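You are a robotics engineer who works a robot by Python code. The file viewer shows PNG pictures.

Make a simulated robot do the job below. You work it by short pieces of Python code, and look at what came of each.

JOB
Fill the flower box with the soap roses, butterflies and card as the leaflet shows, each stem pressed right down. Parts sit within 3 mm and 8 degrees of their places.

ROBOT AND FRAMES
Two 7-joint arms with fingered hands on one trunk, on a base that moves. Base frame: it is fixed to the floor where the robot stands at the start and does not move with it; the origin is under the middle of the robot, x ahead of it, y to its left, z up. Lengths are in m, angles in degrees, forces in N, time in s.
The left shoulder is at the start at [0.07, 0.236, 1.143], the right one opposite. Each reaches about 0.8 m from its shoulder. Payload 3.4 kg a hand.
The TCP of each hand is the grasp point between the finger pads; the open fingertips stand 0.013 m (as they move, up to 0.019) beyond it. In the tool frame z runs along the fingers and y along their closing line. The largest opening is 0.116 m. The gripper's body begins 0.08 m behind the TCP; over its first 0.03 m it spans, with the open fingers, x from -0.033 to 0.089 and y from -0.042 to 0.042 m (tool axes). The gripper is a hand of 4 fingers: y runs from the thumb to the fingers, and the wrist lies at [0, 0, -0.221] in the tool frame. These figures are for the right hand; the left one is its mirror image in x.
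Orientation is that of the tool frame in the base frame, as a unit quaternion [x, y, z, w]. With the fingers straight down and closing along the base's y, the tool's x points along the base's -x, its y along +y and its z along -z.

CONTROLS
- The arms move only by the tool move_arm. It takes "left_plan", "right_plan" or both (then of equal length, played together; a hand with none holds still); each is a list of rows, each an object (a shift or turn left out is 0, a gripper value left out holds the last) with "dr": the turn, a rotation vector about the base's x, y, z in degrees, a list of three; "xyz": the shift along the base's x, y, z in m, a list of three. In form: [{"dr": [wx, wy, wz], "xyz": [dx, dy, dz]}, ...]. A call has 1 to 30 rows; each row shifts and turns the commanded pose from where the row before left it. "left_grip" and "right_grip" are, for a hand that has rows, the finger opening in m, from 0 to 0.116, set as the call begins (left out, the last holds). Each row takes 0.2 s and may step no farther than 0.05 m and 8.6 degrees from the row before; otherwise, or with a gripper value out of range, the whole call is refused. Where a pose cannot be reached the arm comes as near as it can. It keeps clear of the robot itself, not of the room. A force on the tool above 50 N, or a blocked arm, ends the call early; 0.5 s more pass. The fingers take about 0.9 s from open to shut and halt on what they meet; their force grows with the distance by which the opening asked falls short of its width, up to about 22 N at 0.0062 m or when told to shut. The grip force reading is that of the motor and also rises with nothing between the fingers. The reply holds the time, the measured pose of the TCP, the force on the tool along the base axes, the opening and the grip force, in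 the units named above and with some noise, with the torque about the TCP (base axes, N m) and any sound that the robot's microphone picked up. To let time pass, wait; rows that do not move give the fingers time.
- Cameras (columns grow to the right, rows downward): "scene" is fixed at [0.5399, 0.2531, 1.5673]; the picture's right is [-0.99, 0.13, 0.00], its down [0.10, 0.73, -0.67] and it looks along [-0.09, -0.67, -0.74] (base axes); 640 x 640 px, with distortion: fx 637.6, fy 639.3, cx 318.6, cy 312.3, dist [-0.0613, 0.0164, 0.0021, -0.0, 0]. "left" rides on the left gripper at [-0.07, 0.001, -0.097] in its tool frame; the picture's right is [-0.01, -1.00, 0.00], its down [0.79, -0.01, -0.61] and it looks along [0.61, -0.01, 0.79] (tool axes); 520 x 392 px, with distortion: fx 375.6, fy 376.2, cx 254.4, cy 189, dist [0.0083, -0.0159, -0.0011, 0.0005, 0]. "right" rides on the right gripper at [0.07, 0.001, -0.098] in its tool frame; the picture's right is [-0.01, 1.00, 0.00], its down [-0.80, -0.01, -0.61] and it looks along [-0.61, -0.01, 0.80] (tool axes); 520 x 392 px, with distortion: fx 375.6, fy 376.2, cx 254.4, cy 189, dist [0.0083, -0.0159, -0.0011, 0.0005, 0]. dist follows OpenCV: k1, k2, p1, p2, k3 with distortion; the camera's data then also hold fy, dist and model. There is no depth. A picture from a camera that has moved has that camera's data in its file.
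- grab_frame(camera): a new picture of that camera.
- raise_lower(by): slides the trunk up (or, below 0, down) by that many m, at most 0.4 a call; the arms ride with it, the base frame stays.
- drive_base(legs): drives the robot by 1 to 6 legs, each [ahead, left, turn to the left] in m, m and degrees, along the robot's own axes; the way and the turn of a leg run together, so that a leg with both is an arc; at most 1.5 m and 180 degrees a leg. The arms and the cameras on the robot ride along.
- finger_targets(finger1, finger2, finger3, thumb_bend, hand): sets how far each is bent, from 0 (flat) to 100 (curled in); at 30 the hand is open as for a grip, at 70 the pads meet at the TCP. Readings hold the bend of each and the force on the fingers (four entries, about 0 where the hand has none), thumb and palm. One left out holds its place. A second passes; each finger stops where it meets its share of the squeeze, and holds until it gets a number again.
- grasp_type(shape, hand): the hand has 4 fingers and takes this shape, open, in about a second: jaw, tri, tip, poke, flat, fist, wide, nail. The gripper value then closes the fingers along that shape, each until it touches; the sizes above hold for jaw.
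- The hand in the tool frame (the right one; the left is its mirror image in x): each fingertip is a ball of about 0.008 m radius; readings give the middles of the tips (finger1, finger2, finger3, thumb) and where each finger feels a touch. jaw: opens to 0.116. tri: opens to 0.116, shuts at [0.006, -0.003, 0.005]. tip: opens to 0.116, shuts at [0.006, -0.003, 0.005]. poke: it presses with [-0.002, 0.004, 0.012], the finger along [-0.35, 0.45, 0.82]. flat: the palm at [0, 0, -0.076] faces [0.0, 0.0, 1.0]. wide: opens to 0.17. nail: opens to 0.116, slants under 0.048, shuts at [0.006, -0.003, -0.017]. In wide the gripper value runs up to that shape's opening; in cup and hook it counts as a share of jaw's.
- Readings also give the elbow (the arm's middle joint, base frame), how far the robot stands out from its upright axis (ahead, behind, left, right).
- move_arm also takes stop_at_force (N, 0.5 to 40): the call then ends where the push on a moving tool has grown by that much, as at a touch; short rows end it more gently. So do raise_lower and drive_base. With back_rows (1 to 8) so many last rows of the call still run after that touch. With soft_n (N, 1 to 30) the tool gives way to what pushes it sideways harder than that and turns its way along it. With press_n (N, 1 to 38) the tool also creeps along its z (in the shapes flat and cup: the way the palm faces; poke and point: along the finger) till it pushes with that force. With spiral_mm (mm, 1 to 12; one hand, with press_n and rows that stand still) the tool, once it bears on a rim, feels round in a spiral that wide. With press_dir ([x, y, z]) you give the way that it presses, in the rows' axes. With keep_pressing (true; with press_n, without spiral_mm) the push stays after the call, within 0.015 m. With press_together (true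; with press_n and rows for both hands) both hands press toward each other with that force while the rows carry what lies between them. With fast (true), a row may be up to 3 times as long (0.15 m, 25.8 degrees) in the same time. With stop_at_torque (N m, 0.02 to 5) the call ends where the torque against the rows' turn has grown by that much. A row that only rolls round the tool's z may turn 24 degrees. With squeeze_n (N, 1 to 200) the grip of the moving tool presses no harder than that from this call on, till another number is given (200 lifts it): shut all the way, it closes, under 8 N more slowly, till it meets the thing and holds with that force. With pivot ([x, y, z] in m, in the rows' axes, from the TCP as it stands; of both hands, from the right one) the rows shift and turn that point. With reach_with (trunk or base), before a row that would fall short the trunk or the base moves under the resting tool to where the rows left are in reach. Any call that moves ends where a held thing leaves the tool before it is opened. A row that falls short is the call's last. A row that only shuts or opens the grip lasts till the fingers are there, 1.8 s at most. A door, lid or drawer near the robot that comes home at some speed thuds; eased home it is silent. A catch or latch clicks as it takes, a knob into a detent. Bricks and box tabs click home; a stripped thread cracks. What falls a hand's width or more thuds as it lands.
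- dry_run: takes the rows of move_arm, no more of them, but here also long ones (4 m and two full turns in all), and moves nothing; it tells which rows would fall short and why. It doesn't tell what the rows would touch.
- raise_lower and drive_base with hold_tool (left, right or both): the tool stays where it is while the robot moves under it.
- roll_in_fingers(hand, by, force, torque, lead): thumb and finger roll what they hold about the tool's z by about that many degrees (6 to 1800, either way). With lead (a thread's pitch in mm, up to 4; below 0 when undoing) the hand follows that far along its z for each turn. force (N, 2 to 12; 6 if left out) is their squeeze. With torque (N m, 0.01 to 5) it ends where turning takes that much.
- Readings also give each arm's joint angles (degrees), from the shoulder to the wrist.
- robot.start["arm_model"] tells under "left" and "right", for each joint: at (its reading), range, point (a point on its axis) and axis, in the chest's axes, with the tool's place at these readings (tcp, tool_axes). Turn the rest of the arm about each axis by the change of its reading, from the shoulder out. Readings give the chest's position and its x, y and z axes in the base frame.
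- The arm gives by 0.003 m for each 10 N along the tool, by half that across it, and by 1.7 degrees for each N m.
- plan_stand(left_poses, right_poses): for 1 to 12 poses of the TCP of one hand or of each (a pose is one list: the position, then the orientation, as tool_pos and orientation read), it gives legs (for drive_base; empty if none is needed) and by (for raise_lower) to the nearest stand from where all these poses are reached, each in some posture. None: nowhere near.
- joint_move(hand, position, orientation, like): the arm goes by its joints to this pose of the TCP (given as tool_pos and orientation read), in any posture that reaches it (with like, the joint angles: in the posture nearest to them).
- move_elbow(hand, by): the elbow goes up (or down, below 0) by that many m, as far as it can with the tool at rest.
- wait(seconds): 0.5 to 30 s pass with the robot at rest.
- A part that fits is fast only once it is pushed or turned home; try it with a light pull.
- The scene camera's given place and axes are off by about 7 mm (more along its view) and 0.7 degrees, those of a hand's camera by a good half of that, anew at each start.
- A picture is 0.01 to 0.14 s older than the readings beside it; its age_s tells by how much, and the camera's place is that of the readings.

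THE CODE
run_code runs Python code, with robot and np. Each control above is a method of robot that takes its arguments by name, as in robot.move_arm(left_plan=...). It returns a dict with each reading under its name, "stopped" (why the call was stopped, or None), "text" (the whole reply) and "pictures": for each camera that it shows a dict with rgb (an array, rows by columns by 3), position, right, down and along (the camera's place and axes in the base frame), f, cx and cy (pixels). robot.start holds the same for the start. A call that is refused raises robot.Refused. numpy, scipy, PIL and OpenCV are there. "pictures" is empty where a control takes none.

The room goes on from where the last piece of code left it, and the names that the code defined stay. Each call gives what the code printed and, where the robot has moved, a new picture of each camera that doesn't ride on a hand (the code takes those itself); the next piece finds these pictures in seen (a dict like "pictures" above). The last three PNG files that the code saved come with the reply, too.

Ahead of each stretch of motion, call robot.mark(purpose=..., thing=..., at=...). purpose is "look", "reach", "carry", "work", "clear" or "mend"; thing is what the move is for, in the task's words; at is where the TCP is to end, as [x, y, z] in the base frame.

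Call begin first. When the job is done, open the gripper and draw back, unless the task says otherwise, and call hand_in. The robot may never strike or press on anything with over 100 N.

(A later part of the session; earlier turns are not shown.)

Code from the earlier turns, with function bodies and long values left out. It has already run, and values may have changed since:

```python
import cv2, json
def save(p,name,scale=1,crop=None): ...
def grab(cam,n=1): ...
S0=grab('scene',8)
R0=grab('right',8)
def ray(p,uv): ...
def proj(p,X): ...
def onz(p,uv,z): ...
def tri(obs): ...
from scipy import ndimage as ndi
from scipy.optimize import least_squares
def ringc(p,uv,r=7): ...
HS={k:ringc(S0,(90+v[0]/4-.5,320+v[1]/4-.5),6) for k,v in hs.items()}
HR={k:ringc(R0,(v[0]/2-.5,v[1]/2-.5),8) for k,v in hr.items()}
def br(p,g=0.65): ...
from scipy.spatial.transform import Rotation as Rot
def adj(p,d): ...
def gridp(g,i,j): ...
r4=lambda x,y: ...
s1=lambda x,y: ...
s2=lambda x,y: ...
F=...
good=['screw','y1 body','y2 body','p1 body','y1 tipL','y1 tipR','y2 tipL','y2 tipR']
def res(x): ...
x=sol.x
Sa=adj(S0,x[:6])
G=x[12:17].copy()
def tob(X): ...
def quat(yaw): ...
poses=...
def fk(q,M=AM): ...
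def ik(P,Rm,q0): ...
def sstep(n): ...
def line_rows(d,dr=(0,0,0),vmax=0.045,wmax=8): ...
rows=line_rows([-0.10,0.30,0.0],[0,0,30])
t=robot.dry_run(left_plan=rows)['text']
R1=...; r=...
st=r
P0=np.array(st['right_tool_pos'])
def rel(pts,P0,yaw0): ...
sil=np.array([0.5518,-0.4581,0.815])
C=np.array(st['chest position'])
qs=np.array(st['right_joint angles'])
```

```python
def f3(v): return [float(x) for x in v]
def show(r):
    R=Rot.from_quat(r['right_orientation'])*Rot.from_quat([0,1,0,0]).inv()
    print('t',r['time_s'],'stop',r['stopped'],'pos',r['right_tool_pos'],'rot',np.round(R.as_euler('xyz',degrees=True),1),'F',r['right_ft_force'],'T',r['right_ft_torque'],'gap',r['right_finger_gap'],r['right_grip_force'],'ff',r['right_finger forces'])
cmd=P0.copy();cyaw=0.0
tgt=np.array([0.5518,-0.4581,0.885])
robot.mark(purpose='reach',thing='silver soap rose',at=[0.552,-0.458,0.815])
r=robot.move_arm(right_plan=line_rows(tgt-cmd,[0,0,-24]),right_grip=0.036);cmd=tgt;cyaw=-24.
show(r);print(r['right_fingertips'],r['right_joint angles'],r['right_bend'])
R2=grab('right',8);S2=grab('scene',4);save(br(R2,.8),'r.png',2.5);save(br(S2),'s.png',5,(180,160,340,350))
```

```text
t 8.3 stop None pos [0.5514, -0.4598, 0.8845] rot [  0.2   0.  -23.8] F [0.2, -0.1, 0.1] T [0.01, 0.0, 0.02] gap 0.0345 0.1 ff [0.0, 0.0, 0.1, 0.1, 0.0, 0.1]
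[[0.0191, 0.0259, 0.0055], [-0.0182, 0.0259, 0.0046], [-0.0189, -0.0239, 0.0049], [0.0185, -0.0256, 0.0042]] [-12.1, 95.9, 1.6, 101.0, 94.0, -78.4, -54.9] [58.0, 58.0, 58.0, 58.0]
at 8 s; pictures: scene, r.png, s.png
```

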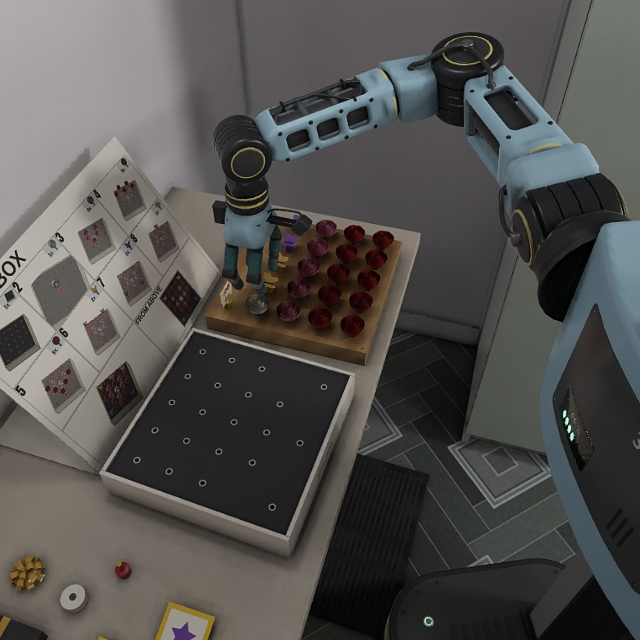

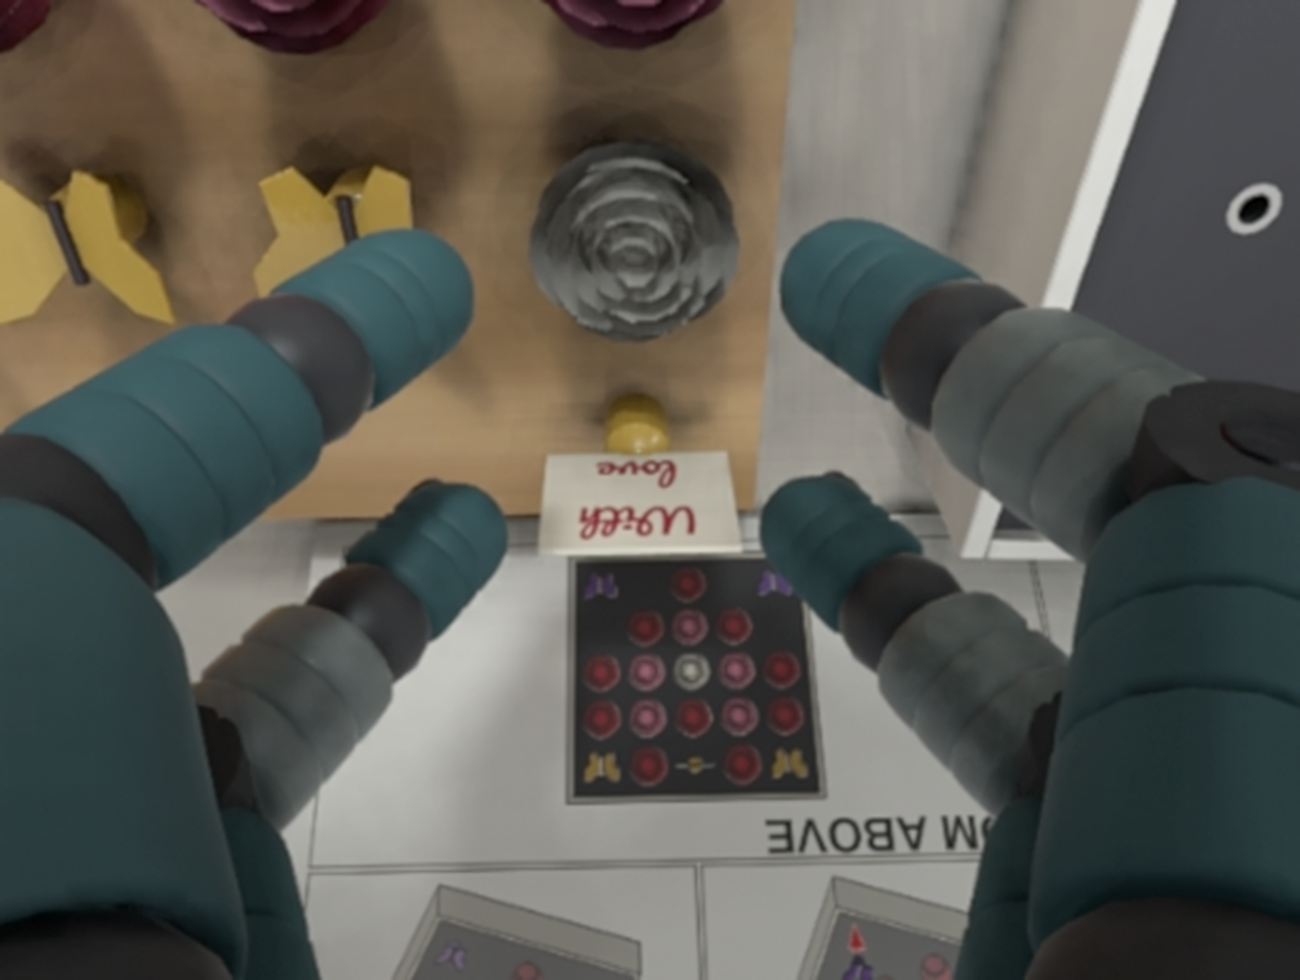

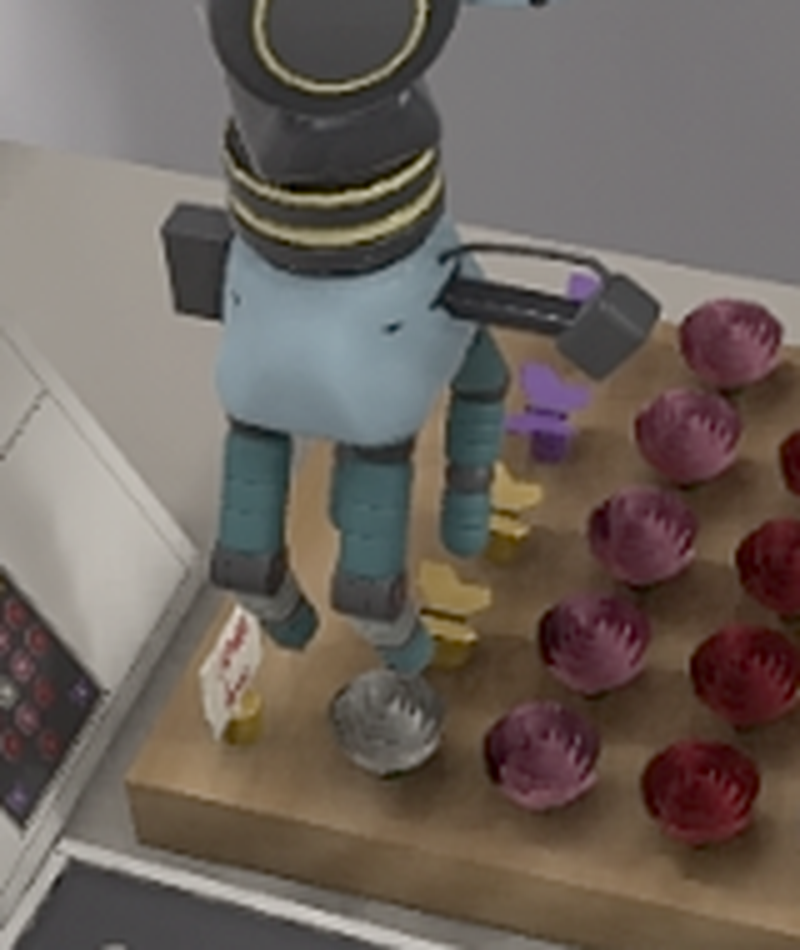

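```python
st=r
def camadj(p,d):
    # d in camera axes
    B=np.stack([p['right'],p['down'],p['along']],1)
    u,_,vt=np.linalg.svd(B);B=u@vt
    q=dict(p);q['position']=p['position']+B@d[:3];B2=B@Rot.from_rotvec(d[3:6]).as_matrix()
    q['right'],q['down'],q['along']=B2.T;return q
def findholes(p,pa,G,keys=None,maxd=6):
    out={}
    g=p['rgb'].astype(float).mean(2)
    for k in (keys or HS):
        X=gridp(G,*k);dep=(X-pa['position'])@pa['along']
        if dep<0.05: continue
        uv=proj(pa,X);rr=int(np.ceil(p['f']*0.0062/dep*1.15))+1
        if not(rr+3<uv[0]<g.shape[1]-rr-3 and rr+3<uv[1]<g.shape[0]-rr-3): continue
        # ring must be whole: compare with model ring
        try: c=ringc(p,uv,rr)
        except Exception: continue
        if not np.isfinite(c).all() or np.linalg.norm(c-uv)>maxd: continue
        th=np.linspace(0,2*np.pi,16,endpoint=False)
        def samp(rad):
            q=proj(pa,X+rad*np.stack([np.cos(th),np.sin(th),0*th],1))-uv+c
            return np.stack([ndi.map_coordinates(p['rgb'][:,:,ch].astype(float),[q[:,1],q[:,0]],order=1,mode='nearest') for ch in range(3)],1)
        a=samp(0.0042).mean(1);b=samp(0.008)
        if a.min()>np.median(b)+25 and a.min()>0.7*a.max() and np.ptp(b,axis=0).max()<22: out[k]=c
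    return out
HE=np.zeros(6)
B=np.stack([R0['right'],R0['down'],R0['along']],1);HE=np.r_[B.T@x[6:9],B.T@x[9:12]]
H1=findholes(R1,camadj(R1,HE),G);H2=findholes(R2,camadj(R2,HE),G,maxd=10)
for p,H in ((R1,H1),(R2,H2)):
    for k,c in H.items(): print(k,c,c-proj(camadj(p,HE),gridp(G,*k)))
print(proj(camadj(R2,HE),gridp(G,2,4)))
im=cv2.resize(br(R2,.8),None,fx=4,fy=4,interpolation=cv2.INTER_CUBIC)
Rt=Rot.from_quat(st['right_orientation']).as_matrix();Pt=np.array(st['right_tool_pos'])
pa=camadj(R2,HE)
def circ(im,pa,X,rad,sc,col=(255,255,0)):
    d=X-pa['position'];D=np.linalg.norm(d);d=d/D;u=np.cross(d,[0,0,1.]);u/=np.linalg.norm(u);v=np.cross(d,u)
    th=np.linspace(0,2*np.pi,40);P=X-d*rad*rad/D+rad*np.sqrt(1-(rad/D)**2)*(np.outer(np.cos(th),u)+np.outer(np.sin(th),v))
    cv2.polylines(im,[np.int32((proj(pa,P)+.5)*sc)],True,col,1)
def hcirc(im,pa,X,rad,sc,col=(0,255,0)):
    th=np.linspace(0,2*np.pi,40);P=X+rad*np.stack([np.cos(th),np.sin(th),0*th],1)
    cv2.polylines(im,[np.int32((proj(pa,P)+.5)*sc)],True,col,1)
for t in st['right_fingertips']: circ(im,pa,Pt+Rt@np.array(t),0.008,4)
hcirc(im,pa,np.array([0.5518,-0.4581,0.8193]),0.018,4)
save(im,'r.png',1,(0,100,1500,1350))
```

```text
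(0, 4) [292.3933 119.8895] [0.0483 0.7242]
(1, 4) [318.8024  76.0871] [0.3758 0.729 ]
(2, 4) [349.1627  25.247 ] [0.3388 0.9485]
(0, 3) [334.0834 138.7082] [0.1744 0.8791]
(1, 3) [362.4342  97.7671] [0.3437 0.7517]
(2, 3) [394.9862  50.7083] [0.2542 0.9869]
(0, 2) [372.8837 156.0701] [0.1525 0.8328]
(1, 2) [402.695  118.1116] [0.0351 0.9989]
(2, 2) [437.3307  74.1601] [0.2238 0.9751]
(3, 2) [477.3111  23.3521] [0.3467 1.1457]
(0, 1) [409.2013 172.4348] [0.1286 0.9149]
(1, 1) [440.717  136.7678] [0.2802 0.9451]
(1, 4) [501.2838  82.8967] [ 4.091  -0.1525]
[548.3592 -36.9672]
at 8 s; pictures: r.png
```

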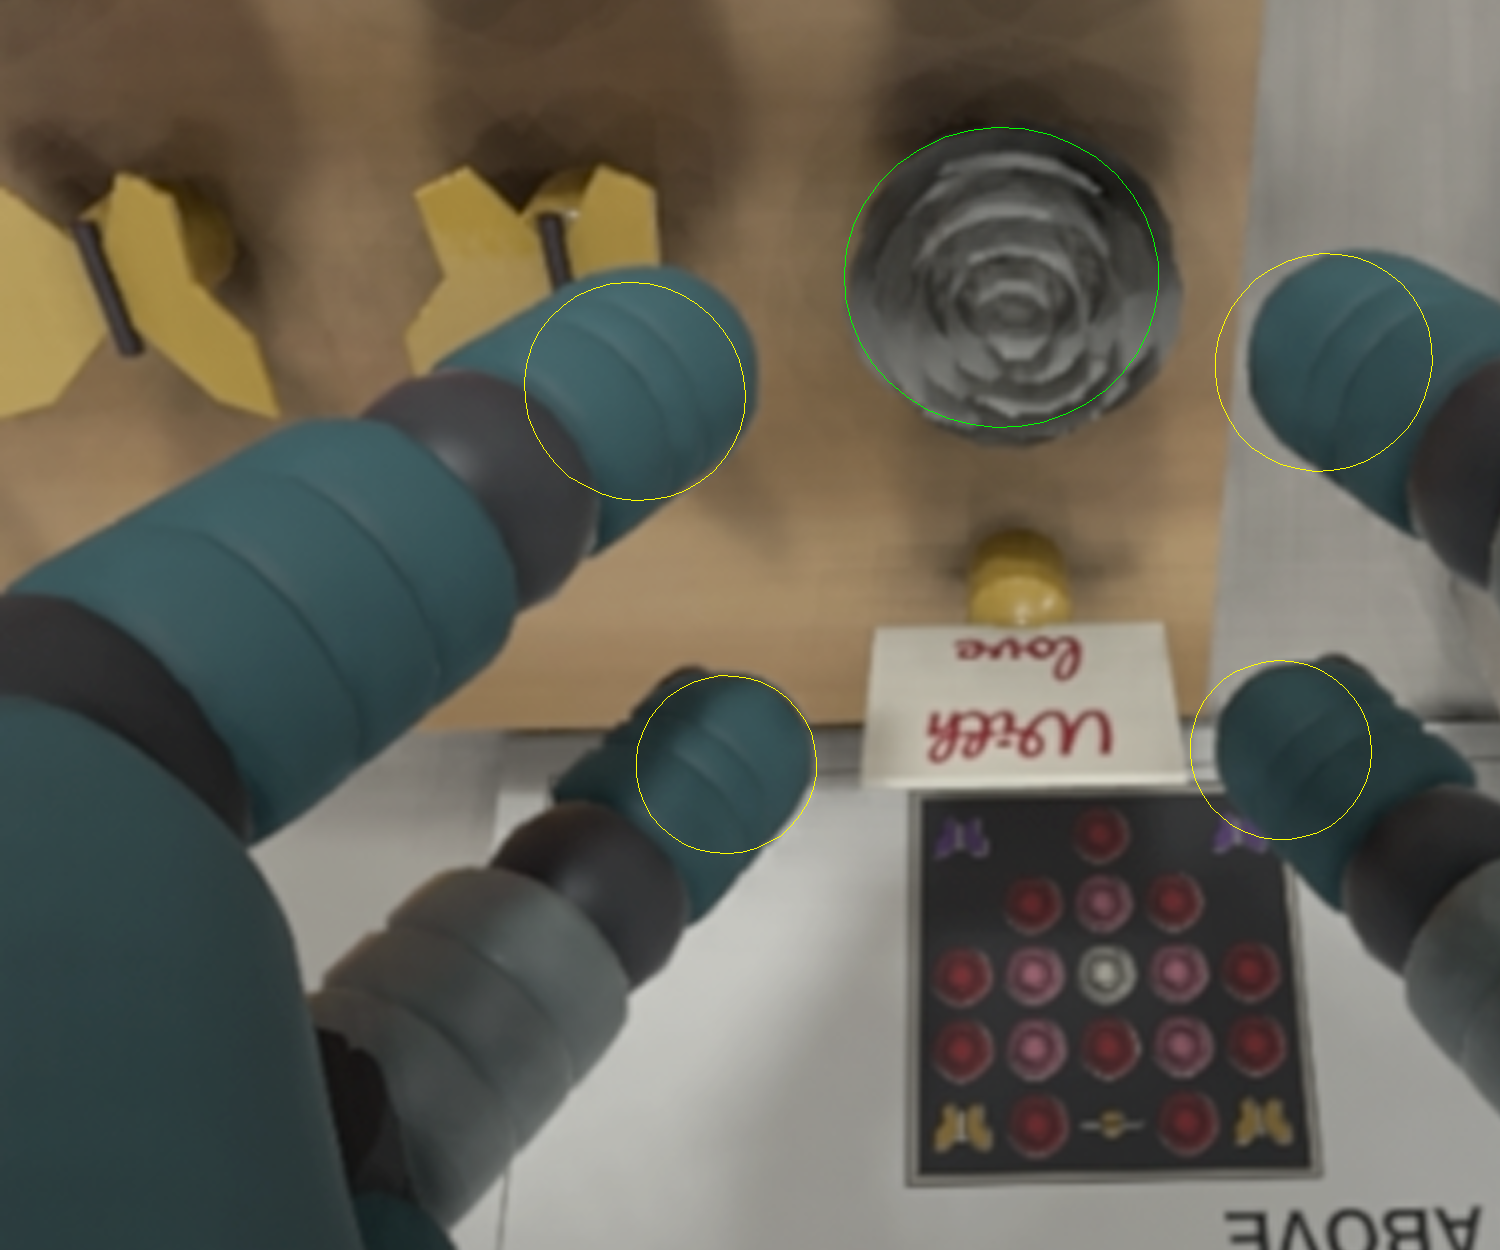

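```python
def blobc(p,uv,r):
    g=p['rgb'].astype(float).sum(2);u,v=uv
    for it in range(6):
        x0,y0=int(round(u)),int(round(v));R=int(r)+2
        yy,xx=np.mgrid[y0-R:y0+R+1,x0-R:x0+R+1];w=g[yy,xx];m=np.clip(r+.5-np.hypot(xx-u,yy-v),0,1)
        ww=np.clip(w-np.percentile(w,15),0,None)*m;u,v=(ww*xx).sum()/ww.sum(),(ww*yy).sum()/ww.sum()
    return np.array([u,v])
q2=lambda x,y:np.array([x/4-.5,(y+100)/4-.5]); q1=lambda x,y:np.array([x/2-.5,y/2-.5])
frames={'R0':R0,'R1':R1,'R2':R2}
holes={'R0':HR,'R1':H1,'R2':H2}
pts={k:{'S':F[k][0],'R0':F[k][1]} for k in good}
pts['y2 body']['R2']=q2(108,288);pts['y2 tipL']['R2']=q2(278,417);pts['y1 tipL']['R1']=q1(305,54)
pts['card tl']={'S':s1(150,893),'R0':r4(917,912),'R1':q1(397,210),'R2':q2(1190,783)}
pts['card tr']={'S':s1(249,728),'R0':r4(780,868),'R1':q1(306,176),'R2':q2(863,787)}
pts['card bl']={'R0':r4(920,838),'R1':q1(403,178),'R2':q2(1163,622)}
pts['card br']={'R0':r4(794,800),'R1':q1(321,148),'R2':q2(877,626)}
pts['sil top']={'R0':r4(922,699),'R1':q1(396,62),'R2':q2(1016,318)}
pts['plan c']={'S':blobc(S0,(724/4-.5,120+713/4-.5),3),'R0':blobc(R0,r4(819,993),4.5),'R1':blobc(R1,q1(347,301),5),'R2':blobc(R2,q2(1106,972),8.5)}
NOM=None
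def toolcam(p,st):
    Rt=Rot.from_quat(st['right_orientation']).as_matrix();Pt=np.array(st['right_tool_pos'])
    q=dict(p);q['position']=Rt.T@(p['position']-Pt)
    for k in('right','down','along'): q[k]=Rt.T@p[k]
    return q
for p,s_ in((R0,robot.start),(R2,st)):
    q=toolcam(p,s_);print(q['position'],q['right'],q['down'],q['along'])
NOM=toolcam(R2,st);NOM.pop('rgb')
NOM['position']=(toolcam(R0,robot.start)['position']+NOM['position'])/2
def BA(x0=None,verbose=True):
    fn=list(frames);pn=list(pts);nf=len(fn)
    def unpack(x): return x[:6],x[6:12],x[12:17],x[17:17+6*nf].reshape(-1,6),x[17+6*nf:].reshape(-1,3)
    def res(x):
        s,he,g,fd,P=unpack(x);S=adj(S0,s);o=[s[:3]/.005,s[3:]/np.radians(.45),he[:3]/.0025,he[3:]/np.radians(.3)]
        cams={'S':S}
        for n,d in zip(fn,fd):
            cams[n]=camadj(adj(frames[n],d),he);o+=[d[:3]/.0004,d[3:]/np.radians(.1)]
        for n,H in [('S',HS)]+list(holes.items()):
            if H: o.append(((proj(cams[n],[gridp(g,*k) for k in H])-np.array(list(H.values())))/(.15 if n in('S','R0','R1') else .3)).ravel())
        for k,X in zip(pn,P):
            for n,uv in pts[k].items(): o.append((proj(cams[n],X)-uv)/(.3 if k=='plan c' else .6))
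        T=camadj(NOM,he)
        o.append([(proj(T,[.019,0,.005])[0]-(1003/4-.5))/1.5,(proj(T,[-.019,0,.005])[0]-(1016/4-.5))/1.5])
        return np.concatenate(o)
    c0={'S':Sa,**{n:camadj(frames[n],HE) for n in fn}}
    x0=np.r_[SC,HE,G,np.zeros(6*nf),np.concatenate([tri([(c0[n],uv) for n,uv in pts[k].items()])[0] for k in pn])]
    sol=least_squares(res,x0,x_scale=.001,loss='soft_l1');s,he,g,fd,P=unpack(sol.x)
    sd=np.sqrt(np.diag(np.linalg.inv(sol.jac.T@sol.jac)))
    if verbose:
        print('cost',sol.cost,len(sol.fun));print('scene',s,'\nHE',he,sd[6:12],'\nG',g,np.degrees(g[3]),sd[12:17]);print(fd)
    return s,he,g,dict(zip(fn,fd)),dict(zip(pn,P))
SC=x[:6].copy()
SC,HE,G,FD,PP=BA();Sa=adj(S0,SC)
for k,v in PP.items(): print(k,v,tob(v))
pa=camadj(adj(R2,FD['R2']),HE);T=camadj(NOM,HE)
im=cv2.resize(br(R2,.8),None,fx=4,fy=4,interpolation=cv2.INTER_CUBIC)
for t in [(.019,.026,.005),(-.019,.026,.005),(.019,-.026,.005),(-.019,-.026,.005)]: circ(im,T,np.array(t),0.008,4)
c=PP['sil top']
for z,col in((0.820,(0,255,0)),(0.816,(255,0,0))): hcirc(im,pa,np.array([c[0],c[1],z]),0.0185,4,col)
save(im,'r.png',1,(0,100,1500,1350))
```

```text
[ 0.069   0.002  -0.0976] [-0.0076  1.     -0.0006] [-0.7959 -0.0063 -0.6055] [-0.6055 -0.0042  0.7959]
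[ 0.0711  0.0025 -0.099 ] [-0.0102  1.     -0.0011] [-0.7953 -0.0088 -0.6062] [-0.6061 -0.0054  0.7954]
cost 30.53058143015651 202
scene [-0.0037 -0.005   0.0021  0.0011 -0.0078  0.0045] 
HE [-0.0013  0.0016  0.0023  0.0067  0.0036  0.0116] [0.0005 0.0023 0.0027 0.0019 0.003  0.0036] 
G [ 0.5988 -0.2438  0.815  -0.4698  0.0488] -26.918317893833425 [0.0021 0.001  0.0033 0.0042 0.0001]
[[ 0.0002  0.0002  0.0002  0.0014 -0.     -0.0001]
 [-0.0003 -0.     -0.      0.0001  0.0017  0.001 ]
 [ 0.0001 -0.0001 -0.0002 -0.0007 -0.0006 -0.0009]]
screw [ 0.3973 -0.3645  0.7966] [-0.1251 -0.1988  0.7966]
y1 body [ 0.5314 -0.5067  0.8167] [ 0.0589 -0.2649  0.8167]
y2 body [ 0.51   -0.5555  0.8154] [ 0.0619 -0.3181  0.8154]
p1 body [ 0.4883 -0.603   0.8163] [ 0.0641 -0.3703  0.8163]
y1 tipL [ 0.5504 -0.4961  0.8229] [ 0.071  -0.2468  0.8229]
y1 tipR [ 0.5376 -0.5289  0.8219] [ 0.0744 -0.2819  0.8219]
y2 tipL [ 0.5296 -0.5441  0.8225] [ 0.0742 -0.2991  0.8225]
y2 tipR [ 0.5152 -0.5768  0.8225] [ 0.0762 -0.3347  0.8225]
card tl [ 0.6096 -0.4622  0.8456] [ 0.1085 -0.1899  0.8456]
card tr [ 0.5936 -0.4989  0.8447] [ 0.1108 -0.2297  0.8447]
card bl [ 0.6079 -0.4622  0.8142] [ 0.1069 -0.1906  0.8142]
card br [ 0.5928 -0.4985  0.8128] [ 0.11   -0.2298  0.8128]
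sil top [ 0.5543 -0.4595  0.8239] [ 0.0579 -0.2124  0.8239]
plan c [ 0.6785 -0.4993  0.8077] [ 0.1867 -0.1918  0.8077]
at 8 s; pictures: r.png
```

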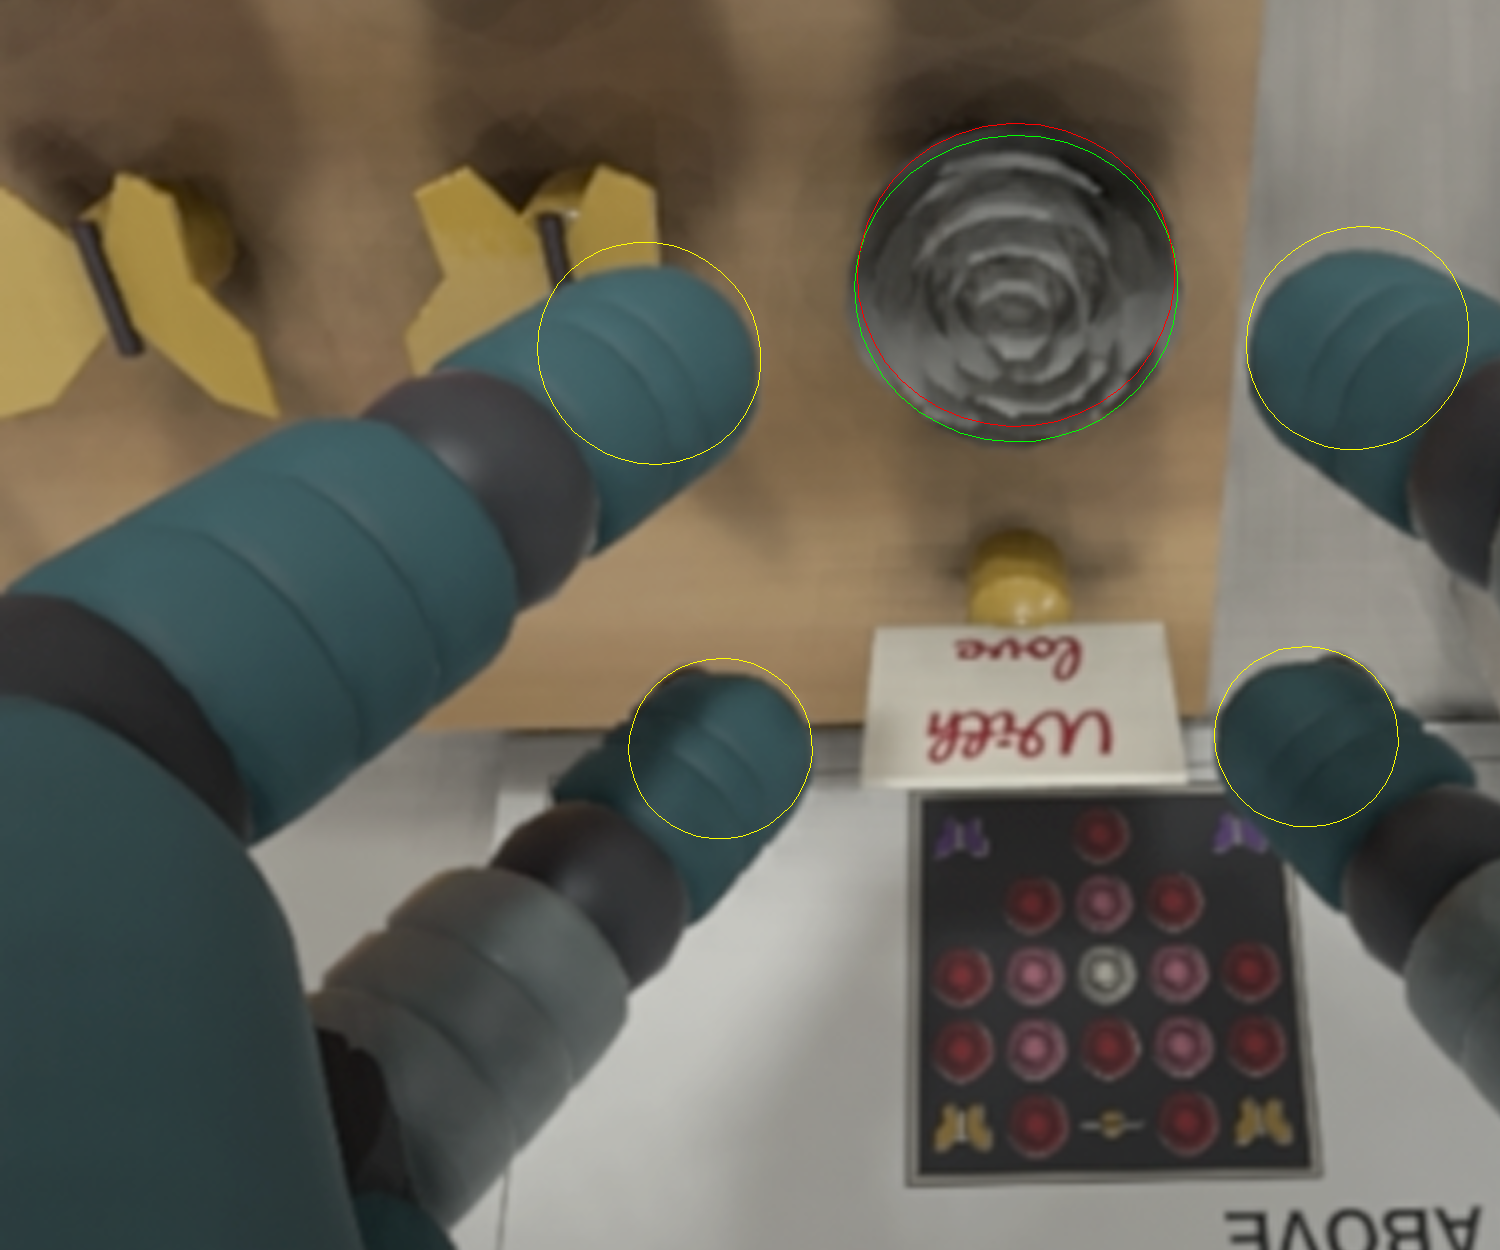

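```python
for i in range(3):
    rr=robot.grab_frame(camera='right');print(rr['pictures']['right']['position'],rr['pictures']['right']['along'],[k for k in rr])
TIPS=[(.019,.026,.005),(.019,-.026,.005),(-.019,.026,.005),(-.019,-.026,.005)]
tipuv=proj(camadj(NOM,HE),TIPS)+np.array([[0,17],[0,17],[0,12],[0,12]])/4
import inspect
def BA(verbose=True):
    fn=list(frames);pn=list(pts);nf=len(fn)
    def unpack(x): return x[:6],x[6:12],x[12:17],x[17:17+6*nf].reshape(-1,6),x[17+6*nf:].reshape(-1,3)
    def res(x):
        s,he,g,fd,P=unpack(x);S=adj(S0,s);o=[s[:3]/.005,s[3:]/np.radians(.45),he[:3]/.0025,he[3:]/np.radians(.3)]
        cams={'S':S}
        for n,d in zip(fn,fd):
            cams[n]=camadj(adj(frames[n],d),he);o+=[d[:3]/.0005,d[3:]/np.radians(.12)]
        for n,H in [('S',HS)]+list(holes.items()):
            if H: o.append(((proj(cams[n],[gridp(g,*k) for k in H])-np.array(list(H.values())))/(.15 if n in('S','R0','R1') else .3)).ravel())
        for k,X in zip(pn,P):
            for n,uv in pts[k].items(): o.append((proj(cams[n],X)-uv)/(.3 if k=='plan c' else .6))
        o.append(((proj(camadj(NOM,he),TIPS)-tipuv)/2.0).ravel())
        return np.concatenate(o)
    c0={'S':Sa,**{n:camadj(frames[n],HE) for n in fn}}
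    x0=np.r_[SC,HE,G,np.zeros(6*nf),np.concatenate([tri([(c0[n],uv) for n,uv in pts[k].items()])[0] for k in pn])]
    sol=least_squares(res,x0,x_scale=.001,loss='soft_l1');s,he,g,fd,P=unpack(sol.x)
    sd=np.sqrt(np.diag(np.linalg.inv(sol.jac.T@sol.jac)))
    if verbose:
        print('cost',sol.cost,len(sol.fun));print('scene',s,'\nHE',he,sd[6:12],'\nG',g,np.degrees(g[3]),sd[12:17]);print(fd)
    return s,he,g,dict(zip(fn,fd)),dict(zip(pn,P))
SC,HE,G,FD,PP=BA();Sa=adj(S0,SC)
for k,v in PP.items(): print(k,v,tob(v))
pa=camadj(adj(R2,FD['R2']),HE)
print('silver',onz(pa,q2(1016,288),PP['sil top'][2]-0.004))
Ra=camadj(adj(R0,FD['R0']),HE)
for k in F:
    if k[:3] in('red','pin','sil','bco'): print(k,*tri([(Sa,F[k][0]),(Ra,F[k][1])]))
```

```text
[ 0.4873 -0.4292  0.9836] [ 0.5531 -0.2463 -0.7959] ['stopped', 'text', 'taken', 'pictures']
[ 0.4873 -0.4292  0.9836] [ 0.5531 -0.2463 -0.7959] ['stopped', 'text', 'taken', 'pictures']
[ 0.4873 -0.4292  0.9836] [ 0.5531 -0.2463 -0.7959] ['stopped', 'text', 'taken', 'pictures']
cost 29.88928612823417 208
scene [-0.0046 -0.0045  0.0018  0.0011 -0.0078  0.0047] 
HE [-0.0012  0.0005  0.0022  0.0065  0.0034  0.0114] [0.0005 0.0004 0.0011 0.002  0.0031 0.0037] 
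G [ 0.5979 -0.2435  0.8142 -0.4696  0.0489] -26.908486108614884 [0.0013 0.0009 0.0015 0.0042 0.0002]
[[ 0.0002  0.0002  0.0003  0.0017  0.0002 -0.    ]
 [-0.0003  0.      0.      0.0004  0.0017  0.0011]
 [ 0.0001 -0.0002 -0.0003 -0.0011 -0.0006 -0.0013]]
screw [ 0.3963 -0.3643  0.7959] [-0.1251 -0.1989  0.7959]
y1 body [ 0.5306 -0.5066  0.8159] [ 0.059  -0.2651  0.8159]
y2 body [ 0.5091 -0.5554  0.8147] [ 0.0619 -0.3183  0.8147]
p1 body [ 0.4874 -0.6029  0.8155] [ 0.0641 -0.3705  0.8155]
y1 tipL [ 0.5496 -0.4959  0.8222] [ 0.0711 -0.247   0.8222]
y1 tipR [ 0.5367 -0.5287  0.8211] [ 0.0745 -0.282   0.8211]
y2 tipL [ 0.5287 -0.544   0.8218] [ 0.0742 -0.2992  0.8218]
y2 tipR [ 0.5144 -0.5767  0.8218] [ 0.0762 -0.3349  0.8218]
card tl [ 0.6088 -0.462   0.8449] [ 0.1085 -0.1899  0.8449]
card tr [ 0.5928 -0.4987  0.844 ] [ 0.1109 -0.2298  0.844 ]
card bl [ 0.607  -0.462   0.8135] [ 0.107  -0.1907  0.8135]
card br [ 0.592  -0.4983  0.8121] [ 0.11   -0.2299  0.8121]
sil top [ 0.5534 -0.4592  0.8232] [ 0.0579 -0.2125  0.8232]
plan c [ 0.6777 -0.4991  0.807 ] [ 0.1868 -0.1919  0.807 ]
silver [ 0.5523 -0.4588  0.8192]
bcorner [ 0.3926 -0.3552  0.7943] [0.43, 0.84]
red40 [ 0.4073 -0.3945  0.8217] [0.16, 0.33]
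red30 [ 0.4553 -0.4162  0.821 ] [0.21, 0.35]
red31 [ 0.434  -0.4645  0.8206] [0.08, 0.12]
red32 [ 0.4125 -0.5125  0.8199] [0.1, 0.17]
pink0 [ 0.5036 -0.4381  0.8203] [0.39, 0.61]
pink1 [ 0.4821 -0.486   0.8198] [0.17, 0.25]
pink2 [ 0.4605 -0.5344  0.8201] [0.14, 0.22]
silver [ 0.5515 -0.4592  0.8202] [0.33, 0.47]
at 8 s; pictures: none, as the robot has not moved
```

```python
def campose():
    p=robot.grab_frame(camera='right')['pictures']['right'];return p
def tcp_from_cam(p):
    Bc=np.stack([p['right'],p['down'],p['along']],1);Bt=np.stack([NOM['right'],NOM['down'],NOM['along']],1)
    u,_,vt=np.linalg.svd(Bc@Bt.T);Rt=u@vt
    return p['position']-Rt@NOM['position'],Rt
LOG=[]
def mv(rows,**kw):
    global st
    r=robot.move_arm(right_plan=rows,**kw);st=r;LOG.append(r);show(r)
    extra=[l for l in r['text'].split('\n') if not l.startswith(('left_','right_','time_s','trunk','robot x','stands','chest'))]
    if extra: print('  |',' / '.join(extra))
    return r
now,Rt=tcp_from_cam(R2);print(now)
now=(now+np.array(st['right_tool_pos']))/2
cmd=now.copy()
tgt=np.array([0.5523,-0.459,0.819])
d=tgt-cmd
rows=[{'xyz':f3([d[0],d[1],-0.010])},{'xyz':[0,0,-0.018]},{'xyz':[0,0,-0.016]},{'xyz':[0,0,-0.011]},{'xyz':[0,0,-0.007]},{'xyz':f3([0,0,d[2]+0.062])}]
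r=mv(rows,right_grip=0.030);cmd=tgt
print(r['pictures'].keys())
R3=grab('right',4);S3=grab('scene',4);save(br(R3,.8),'r.png',2.5);save(br(S3),'s.png',7,(200,220,320,350));print(tcp_from_cam(R3)[0])
```

```text
[ 0.5506 -0.4591  0.8852]
t 10.1 stop None pos [0.551, -0.4574, 0.8188] rot [  0.2   0.2 -23.8] F [-0.8, 0.4, -0.1] T [0.0, 0.0, 0.0] gap 0.0295 0.2 ff [0.0, 0.0, 0.1, 0.0, 0.1, 0.0]
  | right joints allow a turn about the tool's z of: [260.0, -110.0]
dict_keys([])
[ 0.5499 -0.4575  0.8181]
at 10 s; pictures: scene, r.png, s.png
```

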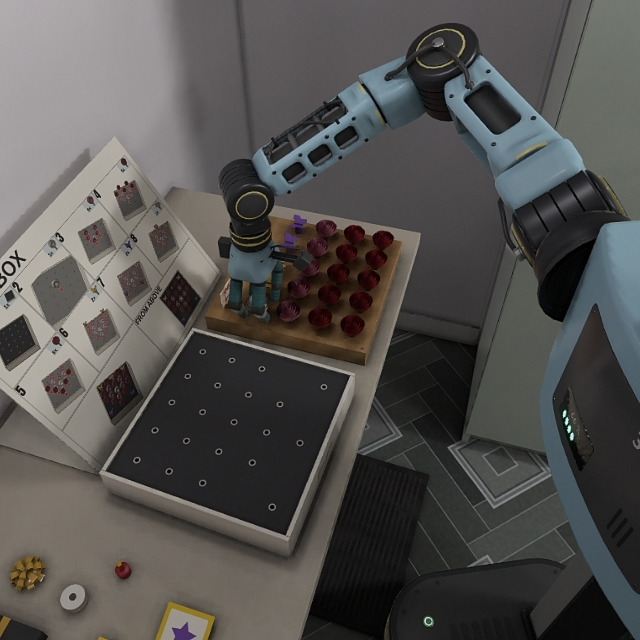

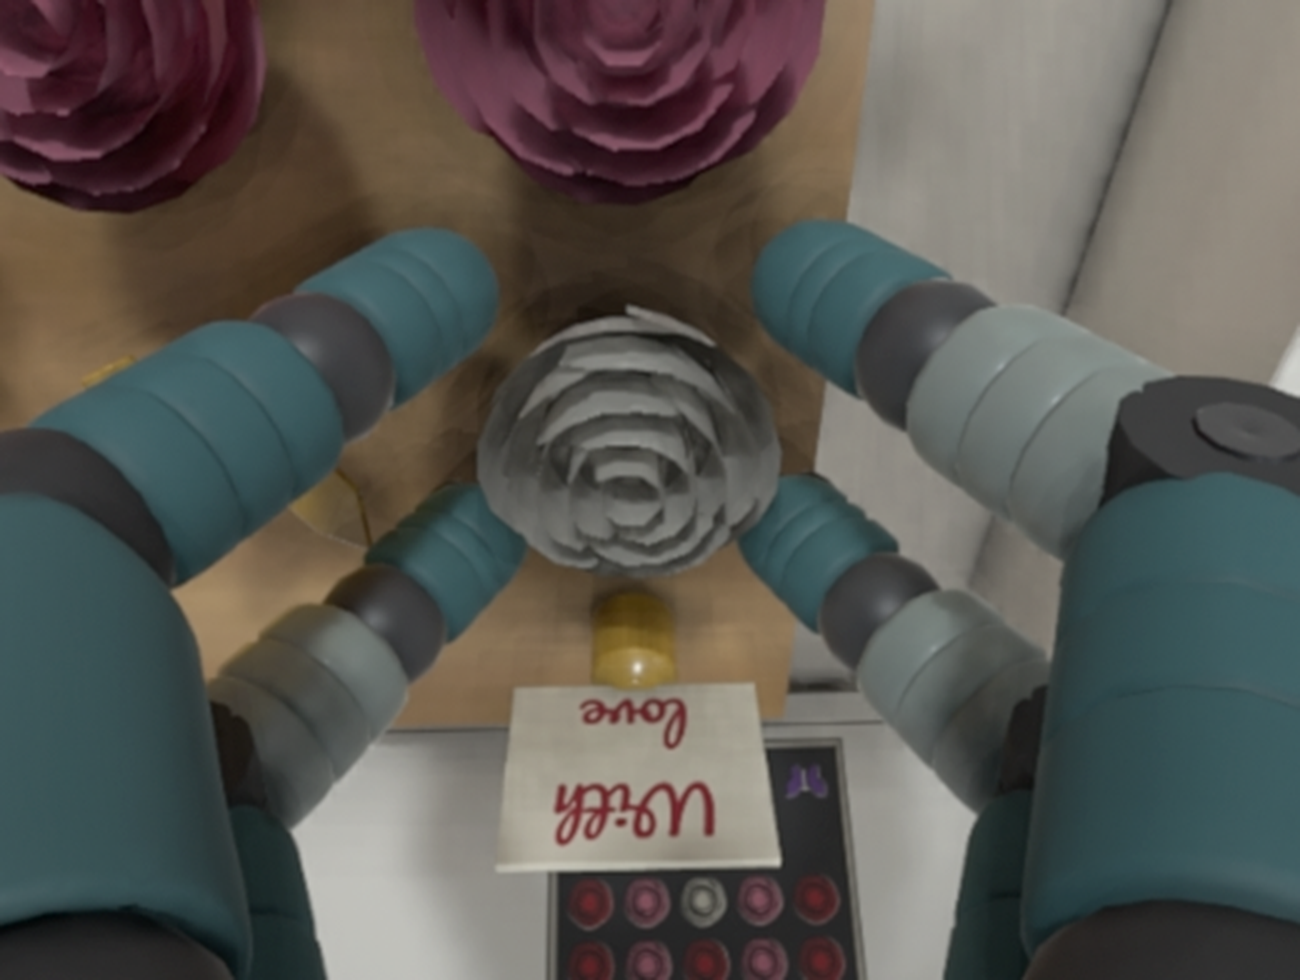

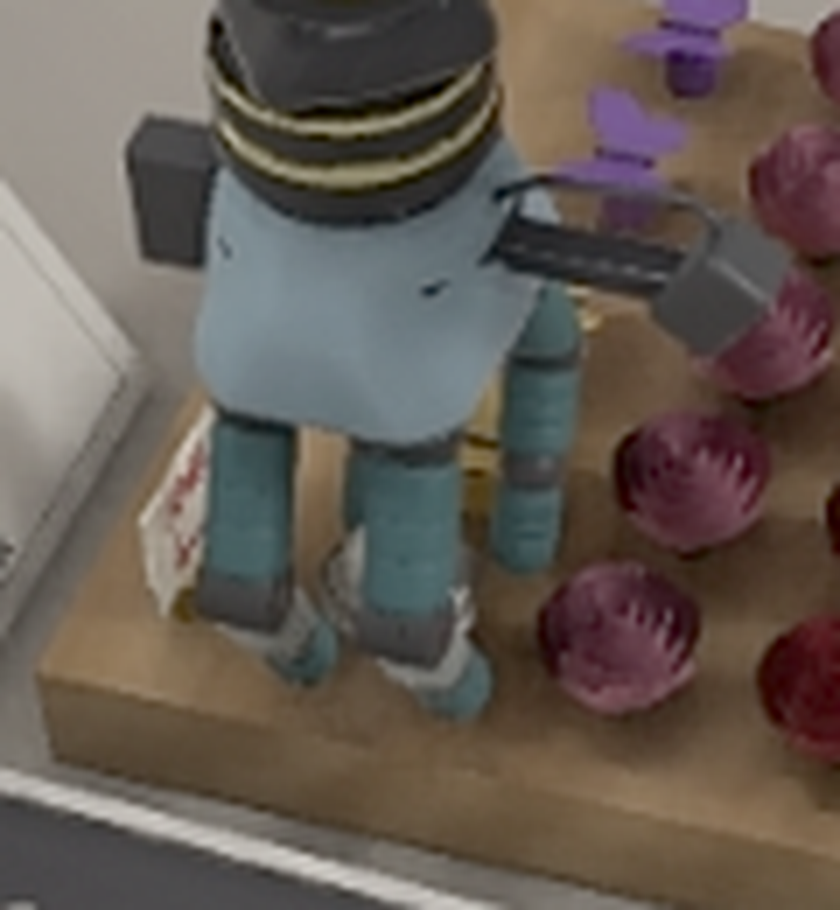

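```python
q25=lambda x,y:np.array([x/2.5-.5,y/2.5-.5])
frames['R3']=R3;holes['R3']={}
pts['sil top']['R3']=q25(631,500)
pts['card tl']['R3']=q25(780,864);pts['card tr']['R3']=q25(497,869);pts['card bl']['R3']=q25(754,683);pts['card br']['R3']=q25(515,688)
pts['plan c']['R3']=blobc(R3,q25(703,901),9)
SC,HE,G,FD,PP=BA();Sa=adj(S0,SC)
print(PP['sil top'])
T=camadj(NOM,HE)
pa=camadj(adj(R3,FD['R3']),HE)
Pn,Rn=tcp_from_cam(adj(R3,FD['R3']));print(Pn,Rn.T@(PP['sil top']-Pn))
for z in (-0.004,-0.002,0,0.002,0.004): print(z,onz(T,q25(478,450),z),onz(T,q25(779,450),z),onz(T,q25(630,575),z),onz(T,q25(630,314),z))
im=cv2.resize(br(R3,.8),None,fx=4,fy=4,interpolation=cv2.INTER_CUBIC)
for t in [(.019,.023,.005),(-.019,.023,.005),(.019,-.023,.005),(-.019,-.023,.005)]: circ(im,T,np.array(t),0.008,4)
for z,col in((-0.002,(0,255,0)),(0.002,(255,0,0))): hcirc(im,T,np.array([0,0,z]),0.019,4,col)
save(im,'r.png',1,(500,200,1500,1150))
```

```text
cost 35.31974063067817 226
scene [-0.0043 -0.0025  0.0027  0.0011 -0.0078  0.0044] 
HE [-0.0011  0.0004  0.0022  0.0064  0.003   0.0119] [0.0005 0.0004 0.0011 0.0021 0.0031 0.0036] 
G [ 0.5983 -0.2428  0.813  -0.4699  0.049 ] -26.925742894581944 [0.0013 0.0008 0.0015 0.0041 0.0002]
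[[-0.      0.0002  0.0002  0.002   0.0009  0.0005]
 [-0.0003  0.0001 -0.0001  0.0006  0.002   0.0015]
 [ 0.     -0.0002 -0.0009 -0.0006 -0.0002 -0.0007]
 [ 0.0004 -0.0001  0.0005 -0.001  -0.0013 -0.0014]]
[ 0.5518 -0.4584  0.8275]
[ 0.5503 -0.4577  0.8187] [-0.0017  0.     -0.0088]
-0.004 [ 0.0026 -0.0184 -0.004 ] [ 0.0017  0.0181 -0.004 ] [-0.0184 -0.0004 -0.004 ] [ 0.0204  0.0005 -0.004 ]
-0.002 [ 0.0012 -0.0188 -0.002 ] [ 0.0003  0.0185 -0.002 ] [-0.0203 -0.0005 -0.002 ] [ 0.0194  0.0004 -0.002 ]
0 [-0.0002 -0.0192  0.    ] [-0.0012  0.0189  0.    ] [-0.0222 -0.0005  0.    ] [0.0184 0.0004 0.    ]
0.002 [-0.0016 -0.0196  0.002 ] [-0.0026  0.0192  0.002 ] [-0.024  -0.0005  0.002 ] [0.0173 0.0004 0.002 ]
0.004 [-0.003 -0.02   0.004] [-0.004   0.0196  0.004 ] [-0.0259 -0.0006  0.004 ] [0.0163 0.0004 0.004 ]
at 10 s; pictures: r.png
```

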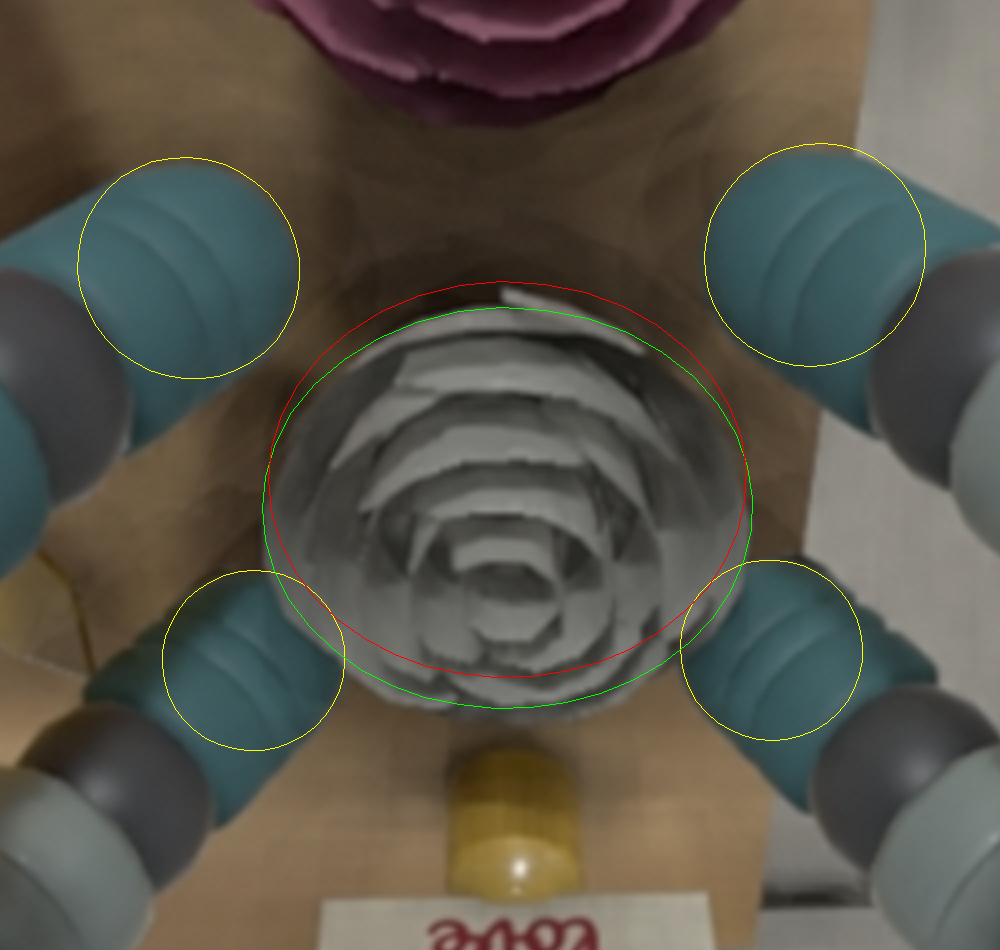

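```python
r=mv([{'xyz':[0.0007,-0.0004,0]}],right_grip=0.0,squeeze_n=10);cmd=cmd+[0.0007,-0.0004,0]
print(r['text'][r['text'].find('right_tool_pos'):])
R4=grab('right',4);save(br(R4,.8),'r.png',2.5);print(tcp_from_cam(R4)[0])
```

```text
t 11.3 stop None pos [0.5531, -0.4581, 0.8177] rot [  0.2   0.2 -23.8] F [-0.6, 0.4, -0.4] T [0.01, 0.01, -0.02] gap 0.0139 10.1 ff [8.2, 11.8, 7.3, 0.1, 11.2, 0.1]
  | right joints allow a turn about the tool's z of: [260.0, -110.0]
right_tool_pos: [0.5531, -0.4581, 0.8177]
right_orientation: [0.206, 0.978, 0.002, -0.001]
right_ft_force: [-0.6, 0.4, -0.4]
right_ft_torque: [0.01, 0.01, -0.02]
right_finger_gap: 0.0139
right_grip_force: 10.1
right_shape: jaw
right_bend: [70.0, 69.0, 67.0, 66.0]
right_finger forces: [8.2, 11.8, 7.3, 0.1, 11.2, 0.1]
right_fingertips: [[0.0189, 0.0095, 0.0025], [-0.0194, 0.0112, 0.0031], [-0.0187, -0.0127, 0.0033], [0.0191, -0.0125, 0.0034]]
right_touch: [[0.0133, 0.0081, 0.0022], [-0.0137, 0.0082, 0.0036], [-0.0152, -0.0113, 0.0014], [0.0151, -0.0081, 0.0022]]
right_joint angles: [-37.1, 103.5, 10.4, 97.6, 98.4, -61.7, -55.1]
right_elbow: [0.2834, -0.4808, 1.1835]
right joints allow a turn about the tool's z of: [260.0, -110.0]
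trunk travel left (down, up): [-0.65, 0.29]
robot x, y, heading: [0.1509, 0.0199, 0.0]
stands out: [0.452, 0.263, 0.571, 0.563]
chest position: [0.1508, 0.0194, 1.1424]
chest axes: [[1.0, -0.0019, -0.0017], [0.0019, 1.0, 0.0004], [0.0017, -0.0004, 1.0]]
[ 0.552  -0.4574  0.8189]
at 11 s; pictures: scene, r.png
```

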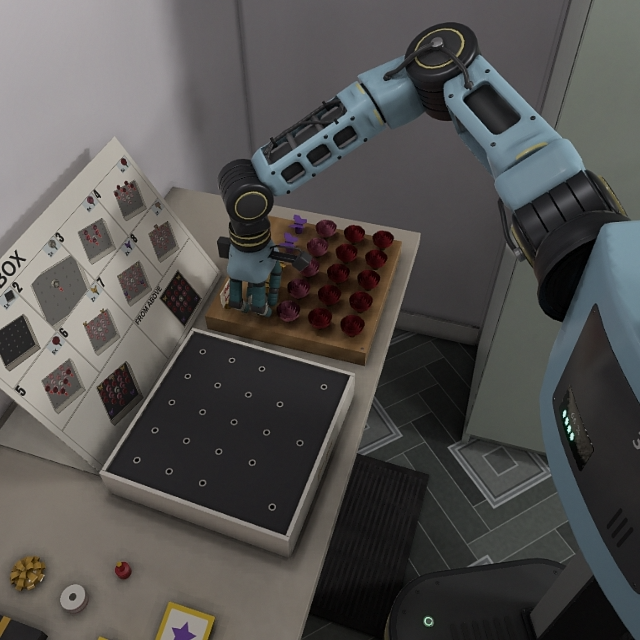

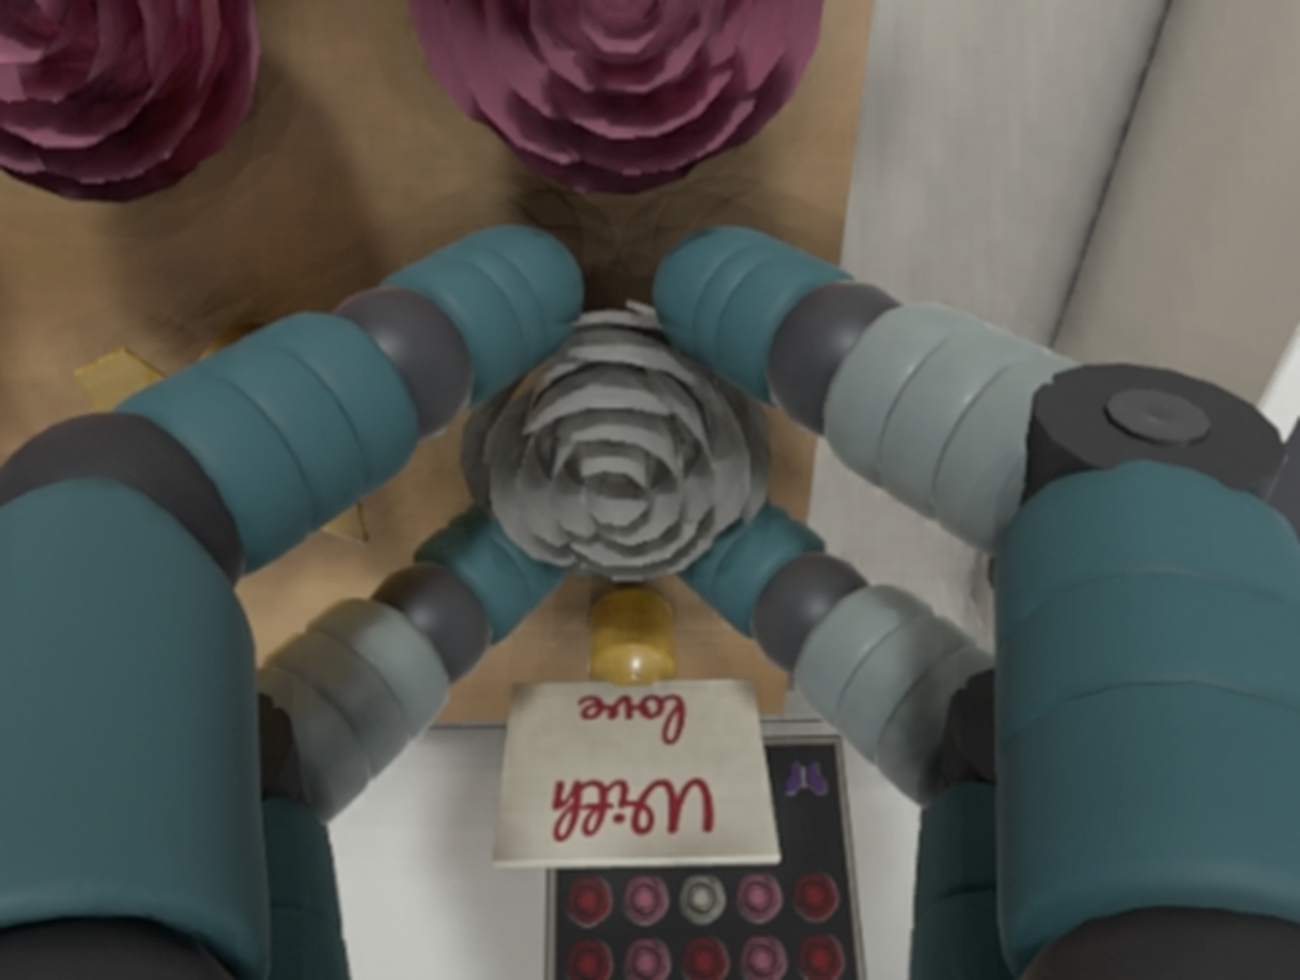

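```python
robot.mark(purpose='carry',thing='silver soap rose',at=[0.598,-0.243,0.837])
r=mv([{'xyz':[0,0,z]} for z in (0.005,0.010,0.014,0.018,0.016,0.007)]);cmd=cmd+[0,0,0.07]
print(r['right_fingertips'],r.get('right_touch'))
R5=grab('right',4);S5=grab('scene',6);save(br(R5,.8),'r.png',2.5);save(br(S5),'s.png',9,(205,225,305,335));print(tcp_from_cam(R5)[0])
```

```text
t 13.0 stop None pos [0.5528, -0.4579, 0.8888] rot [  0.2   0.2 -23.8] F [-0.3, 1.5, 0.5] T [-0.04, 0.01, -0.01] gap 0.0137 9.9 ff [8.4, 12.3, 8.2, 0.0, 11.1, 0.0]
  | right joints allow a turn about the tool's z of: [230.0, -110.0]
[[0.0197, 0.0092, 0.0028], [-0.0193, 0.0093, 0.0049], [-0.0187, -0.0127, 0.0033], [0.0199, -0.0117, 0.0022]] [[0.0137, 0.0074, 0.0025], [-0.0145, 0.0074, 0.003], [-0.0152, -0.0114, 0.0014], [0.0158, -0.0085, 0.0021]]
[ 0.5515 -0.4585  0.8889]
at 13 s; pictures: scene, r.png, s.png
```

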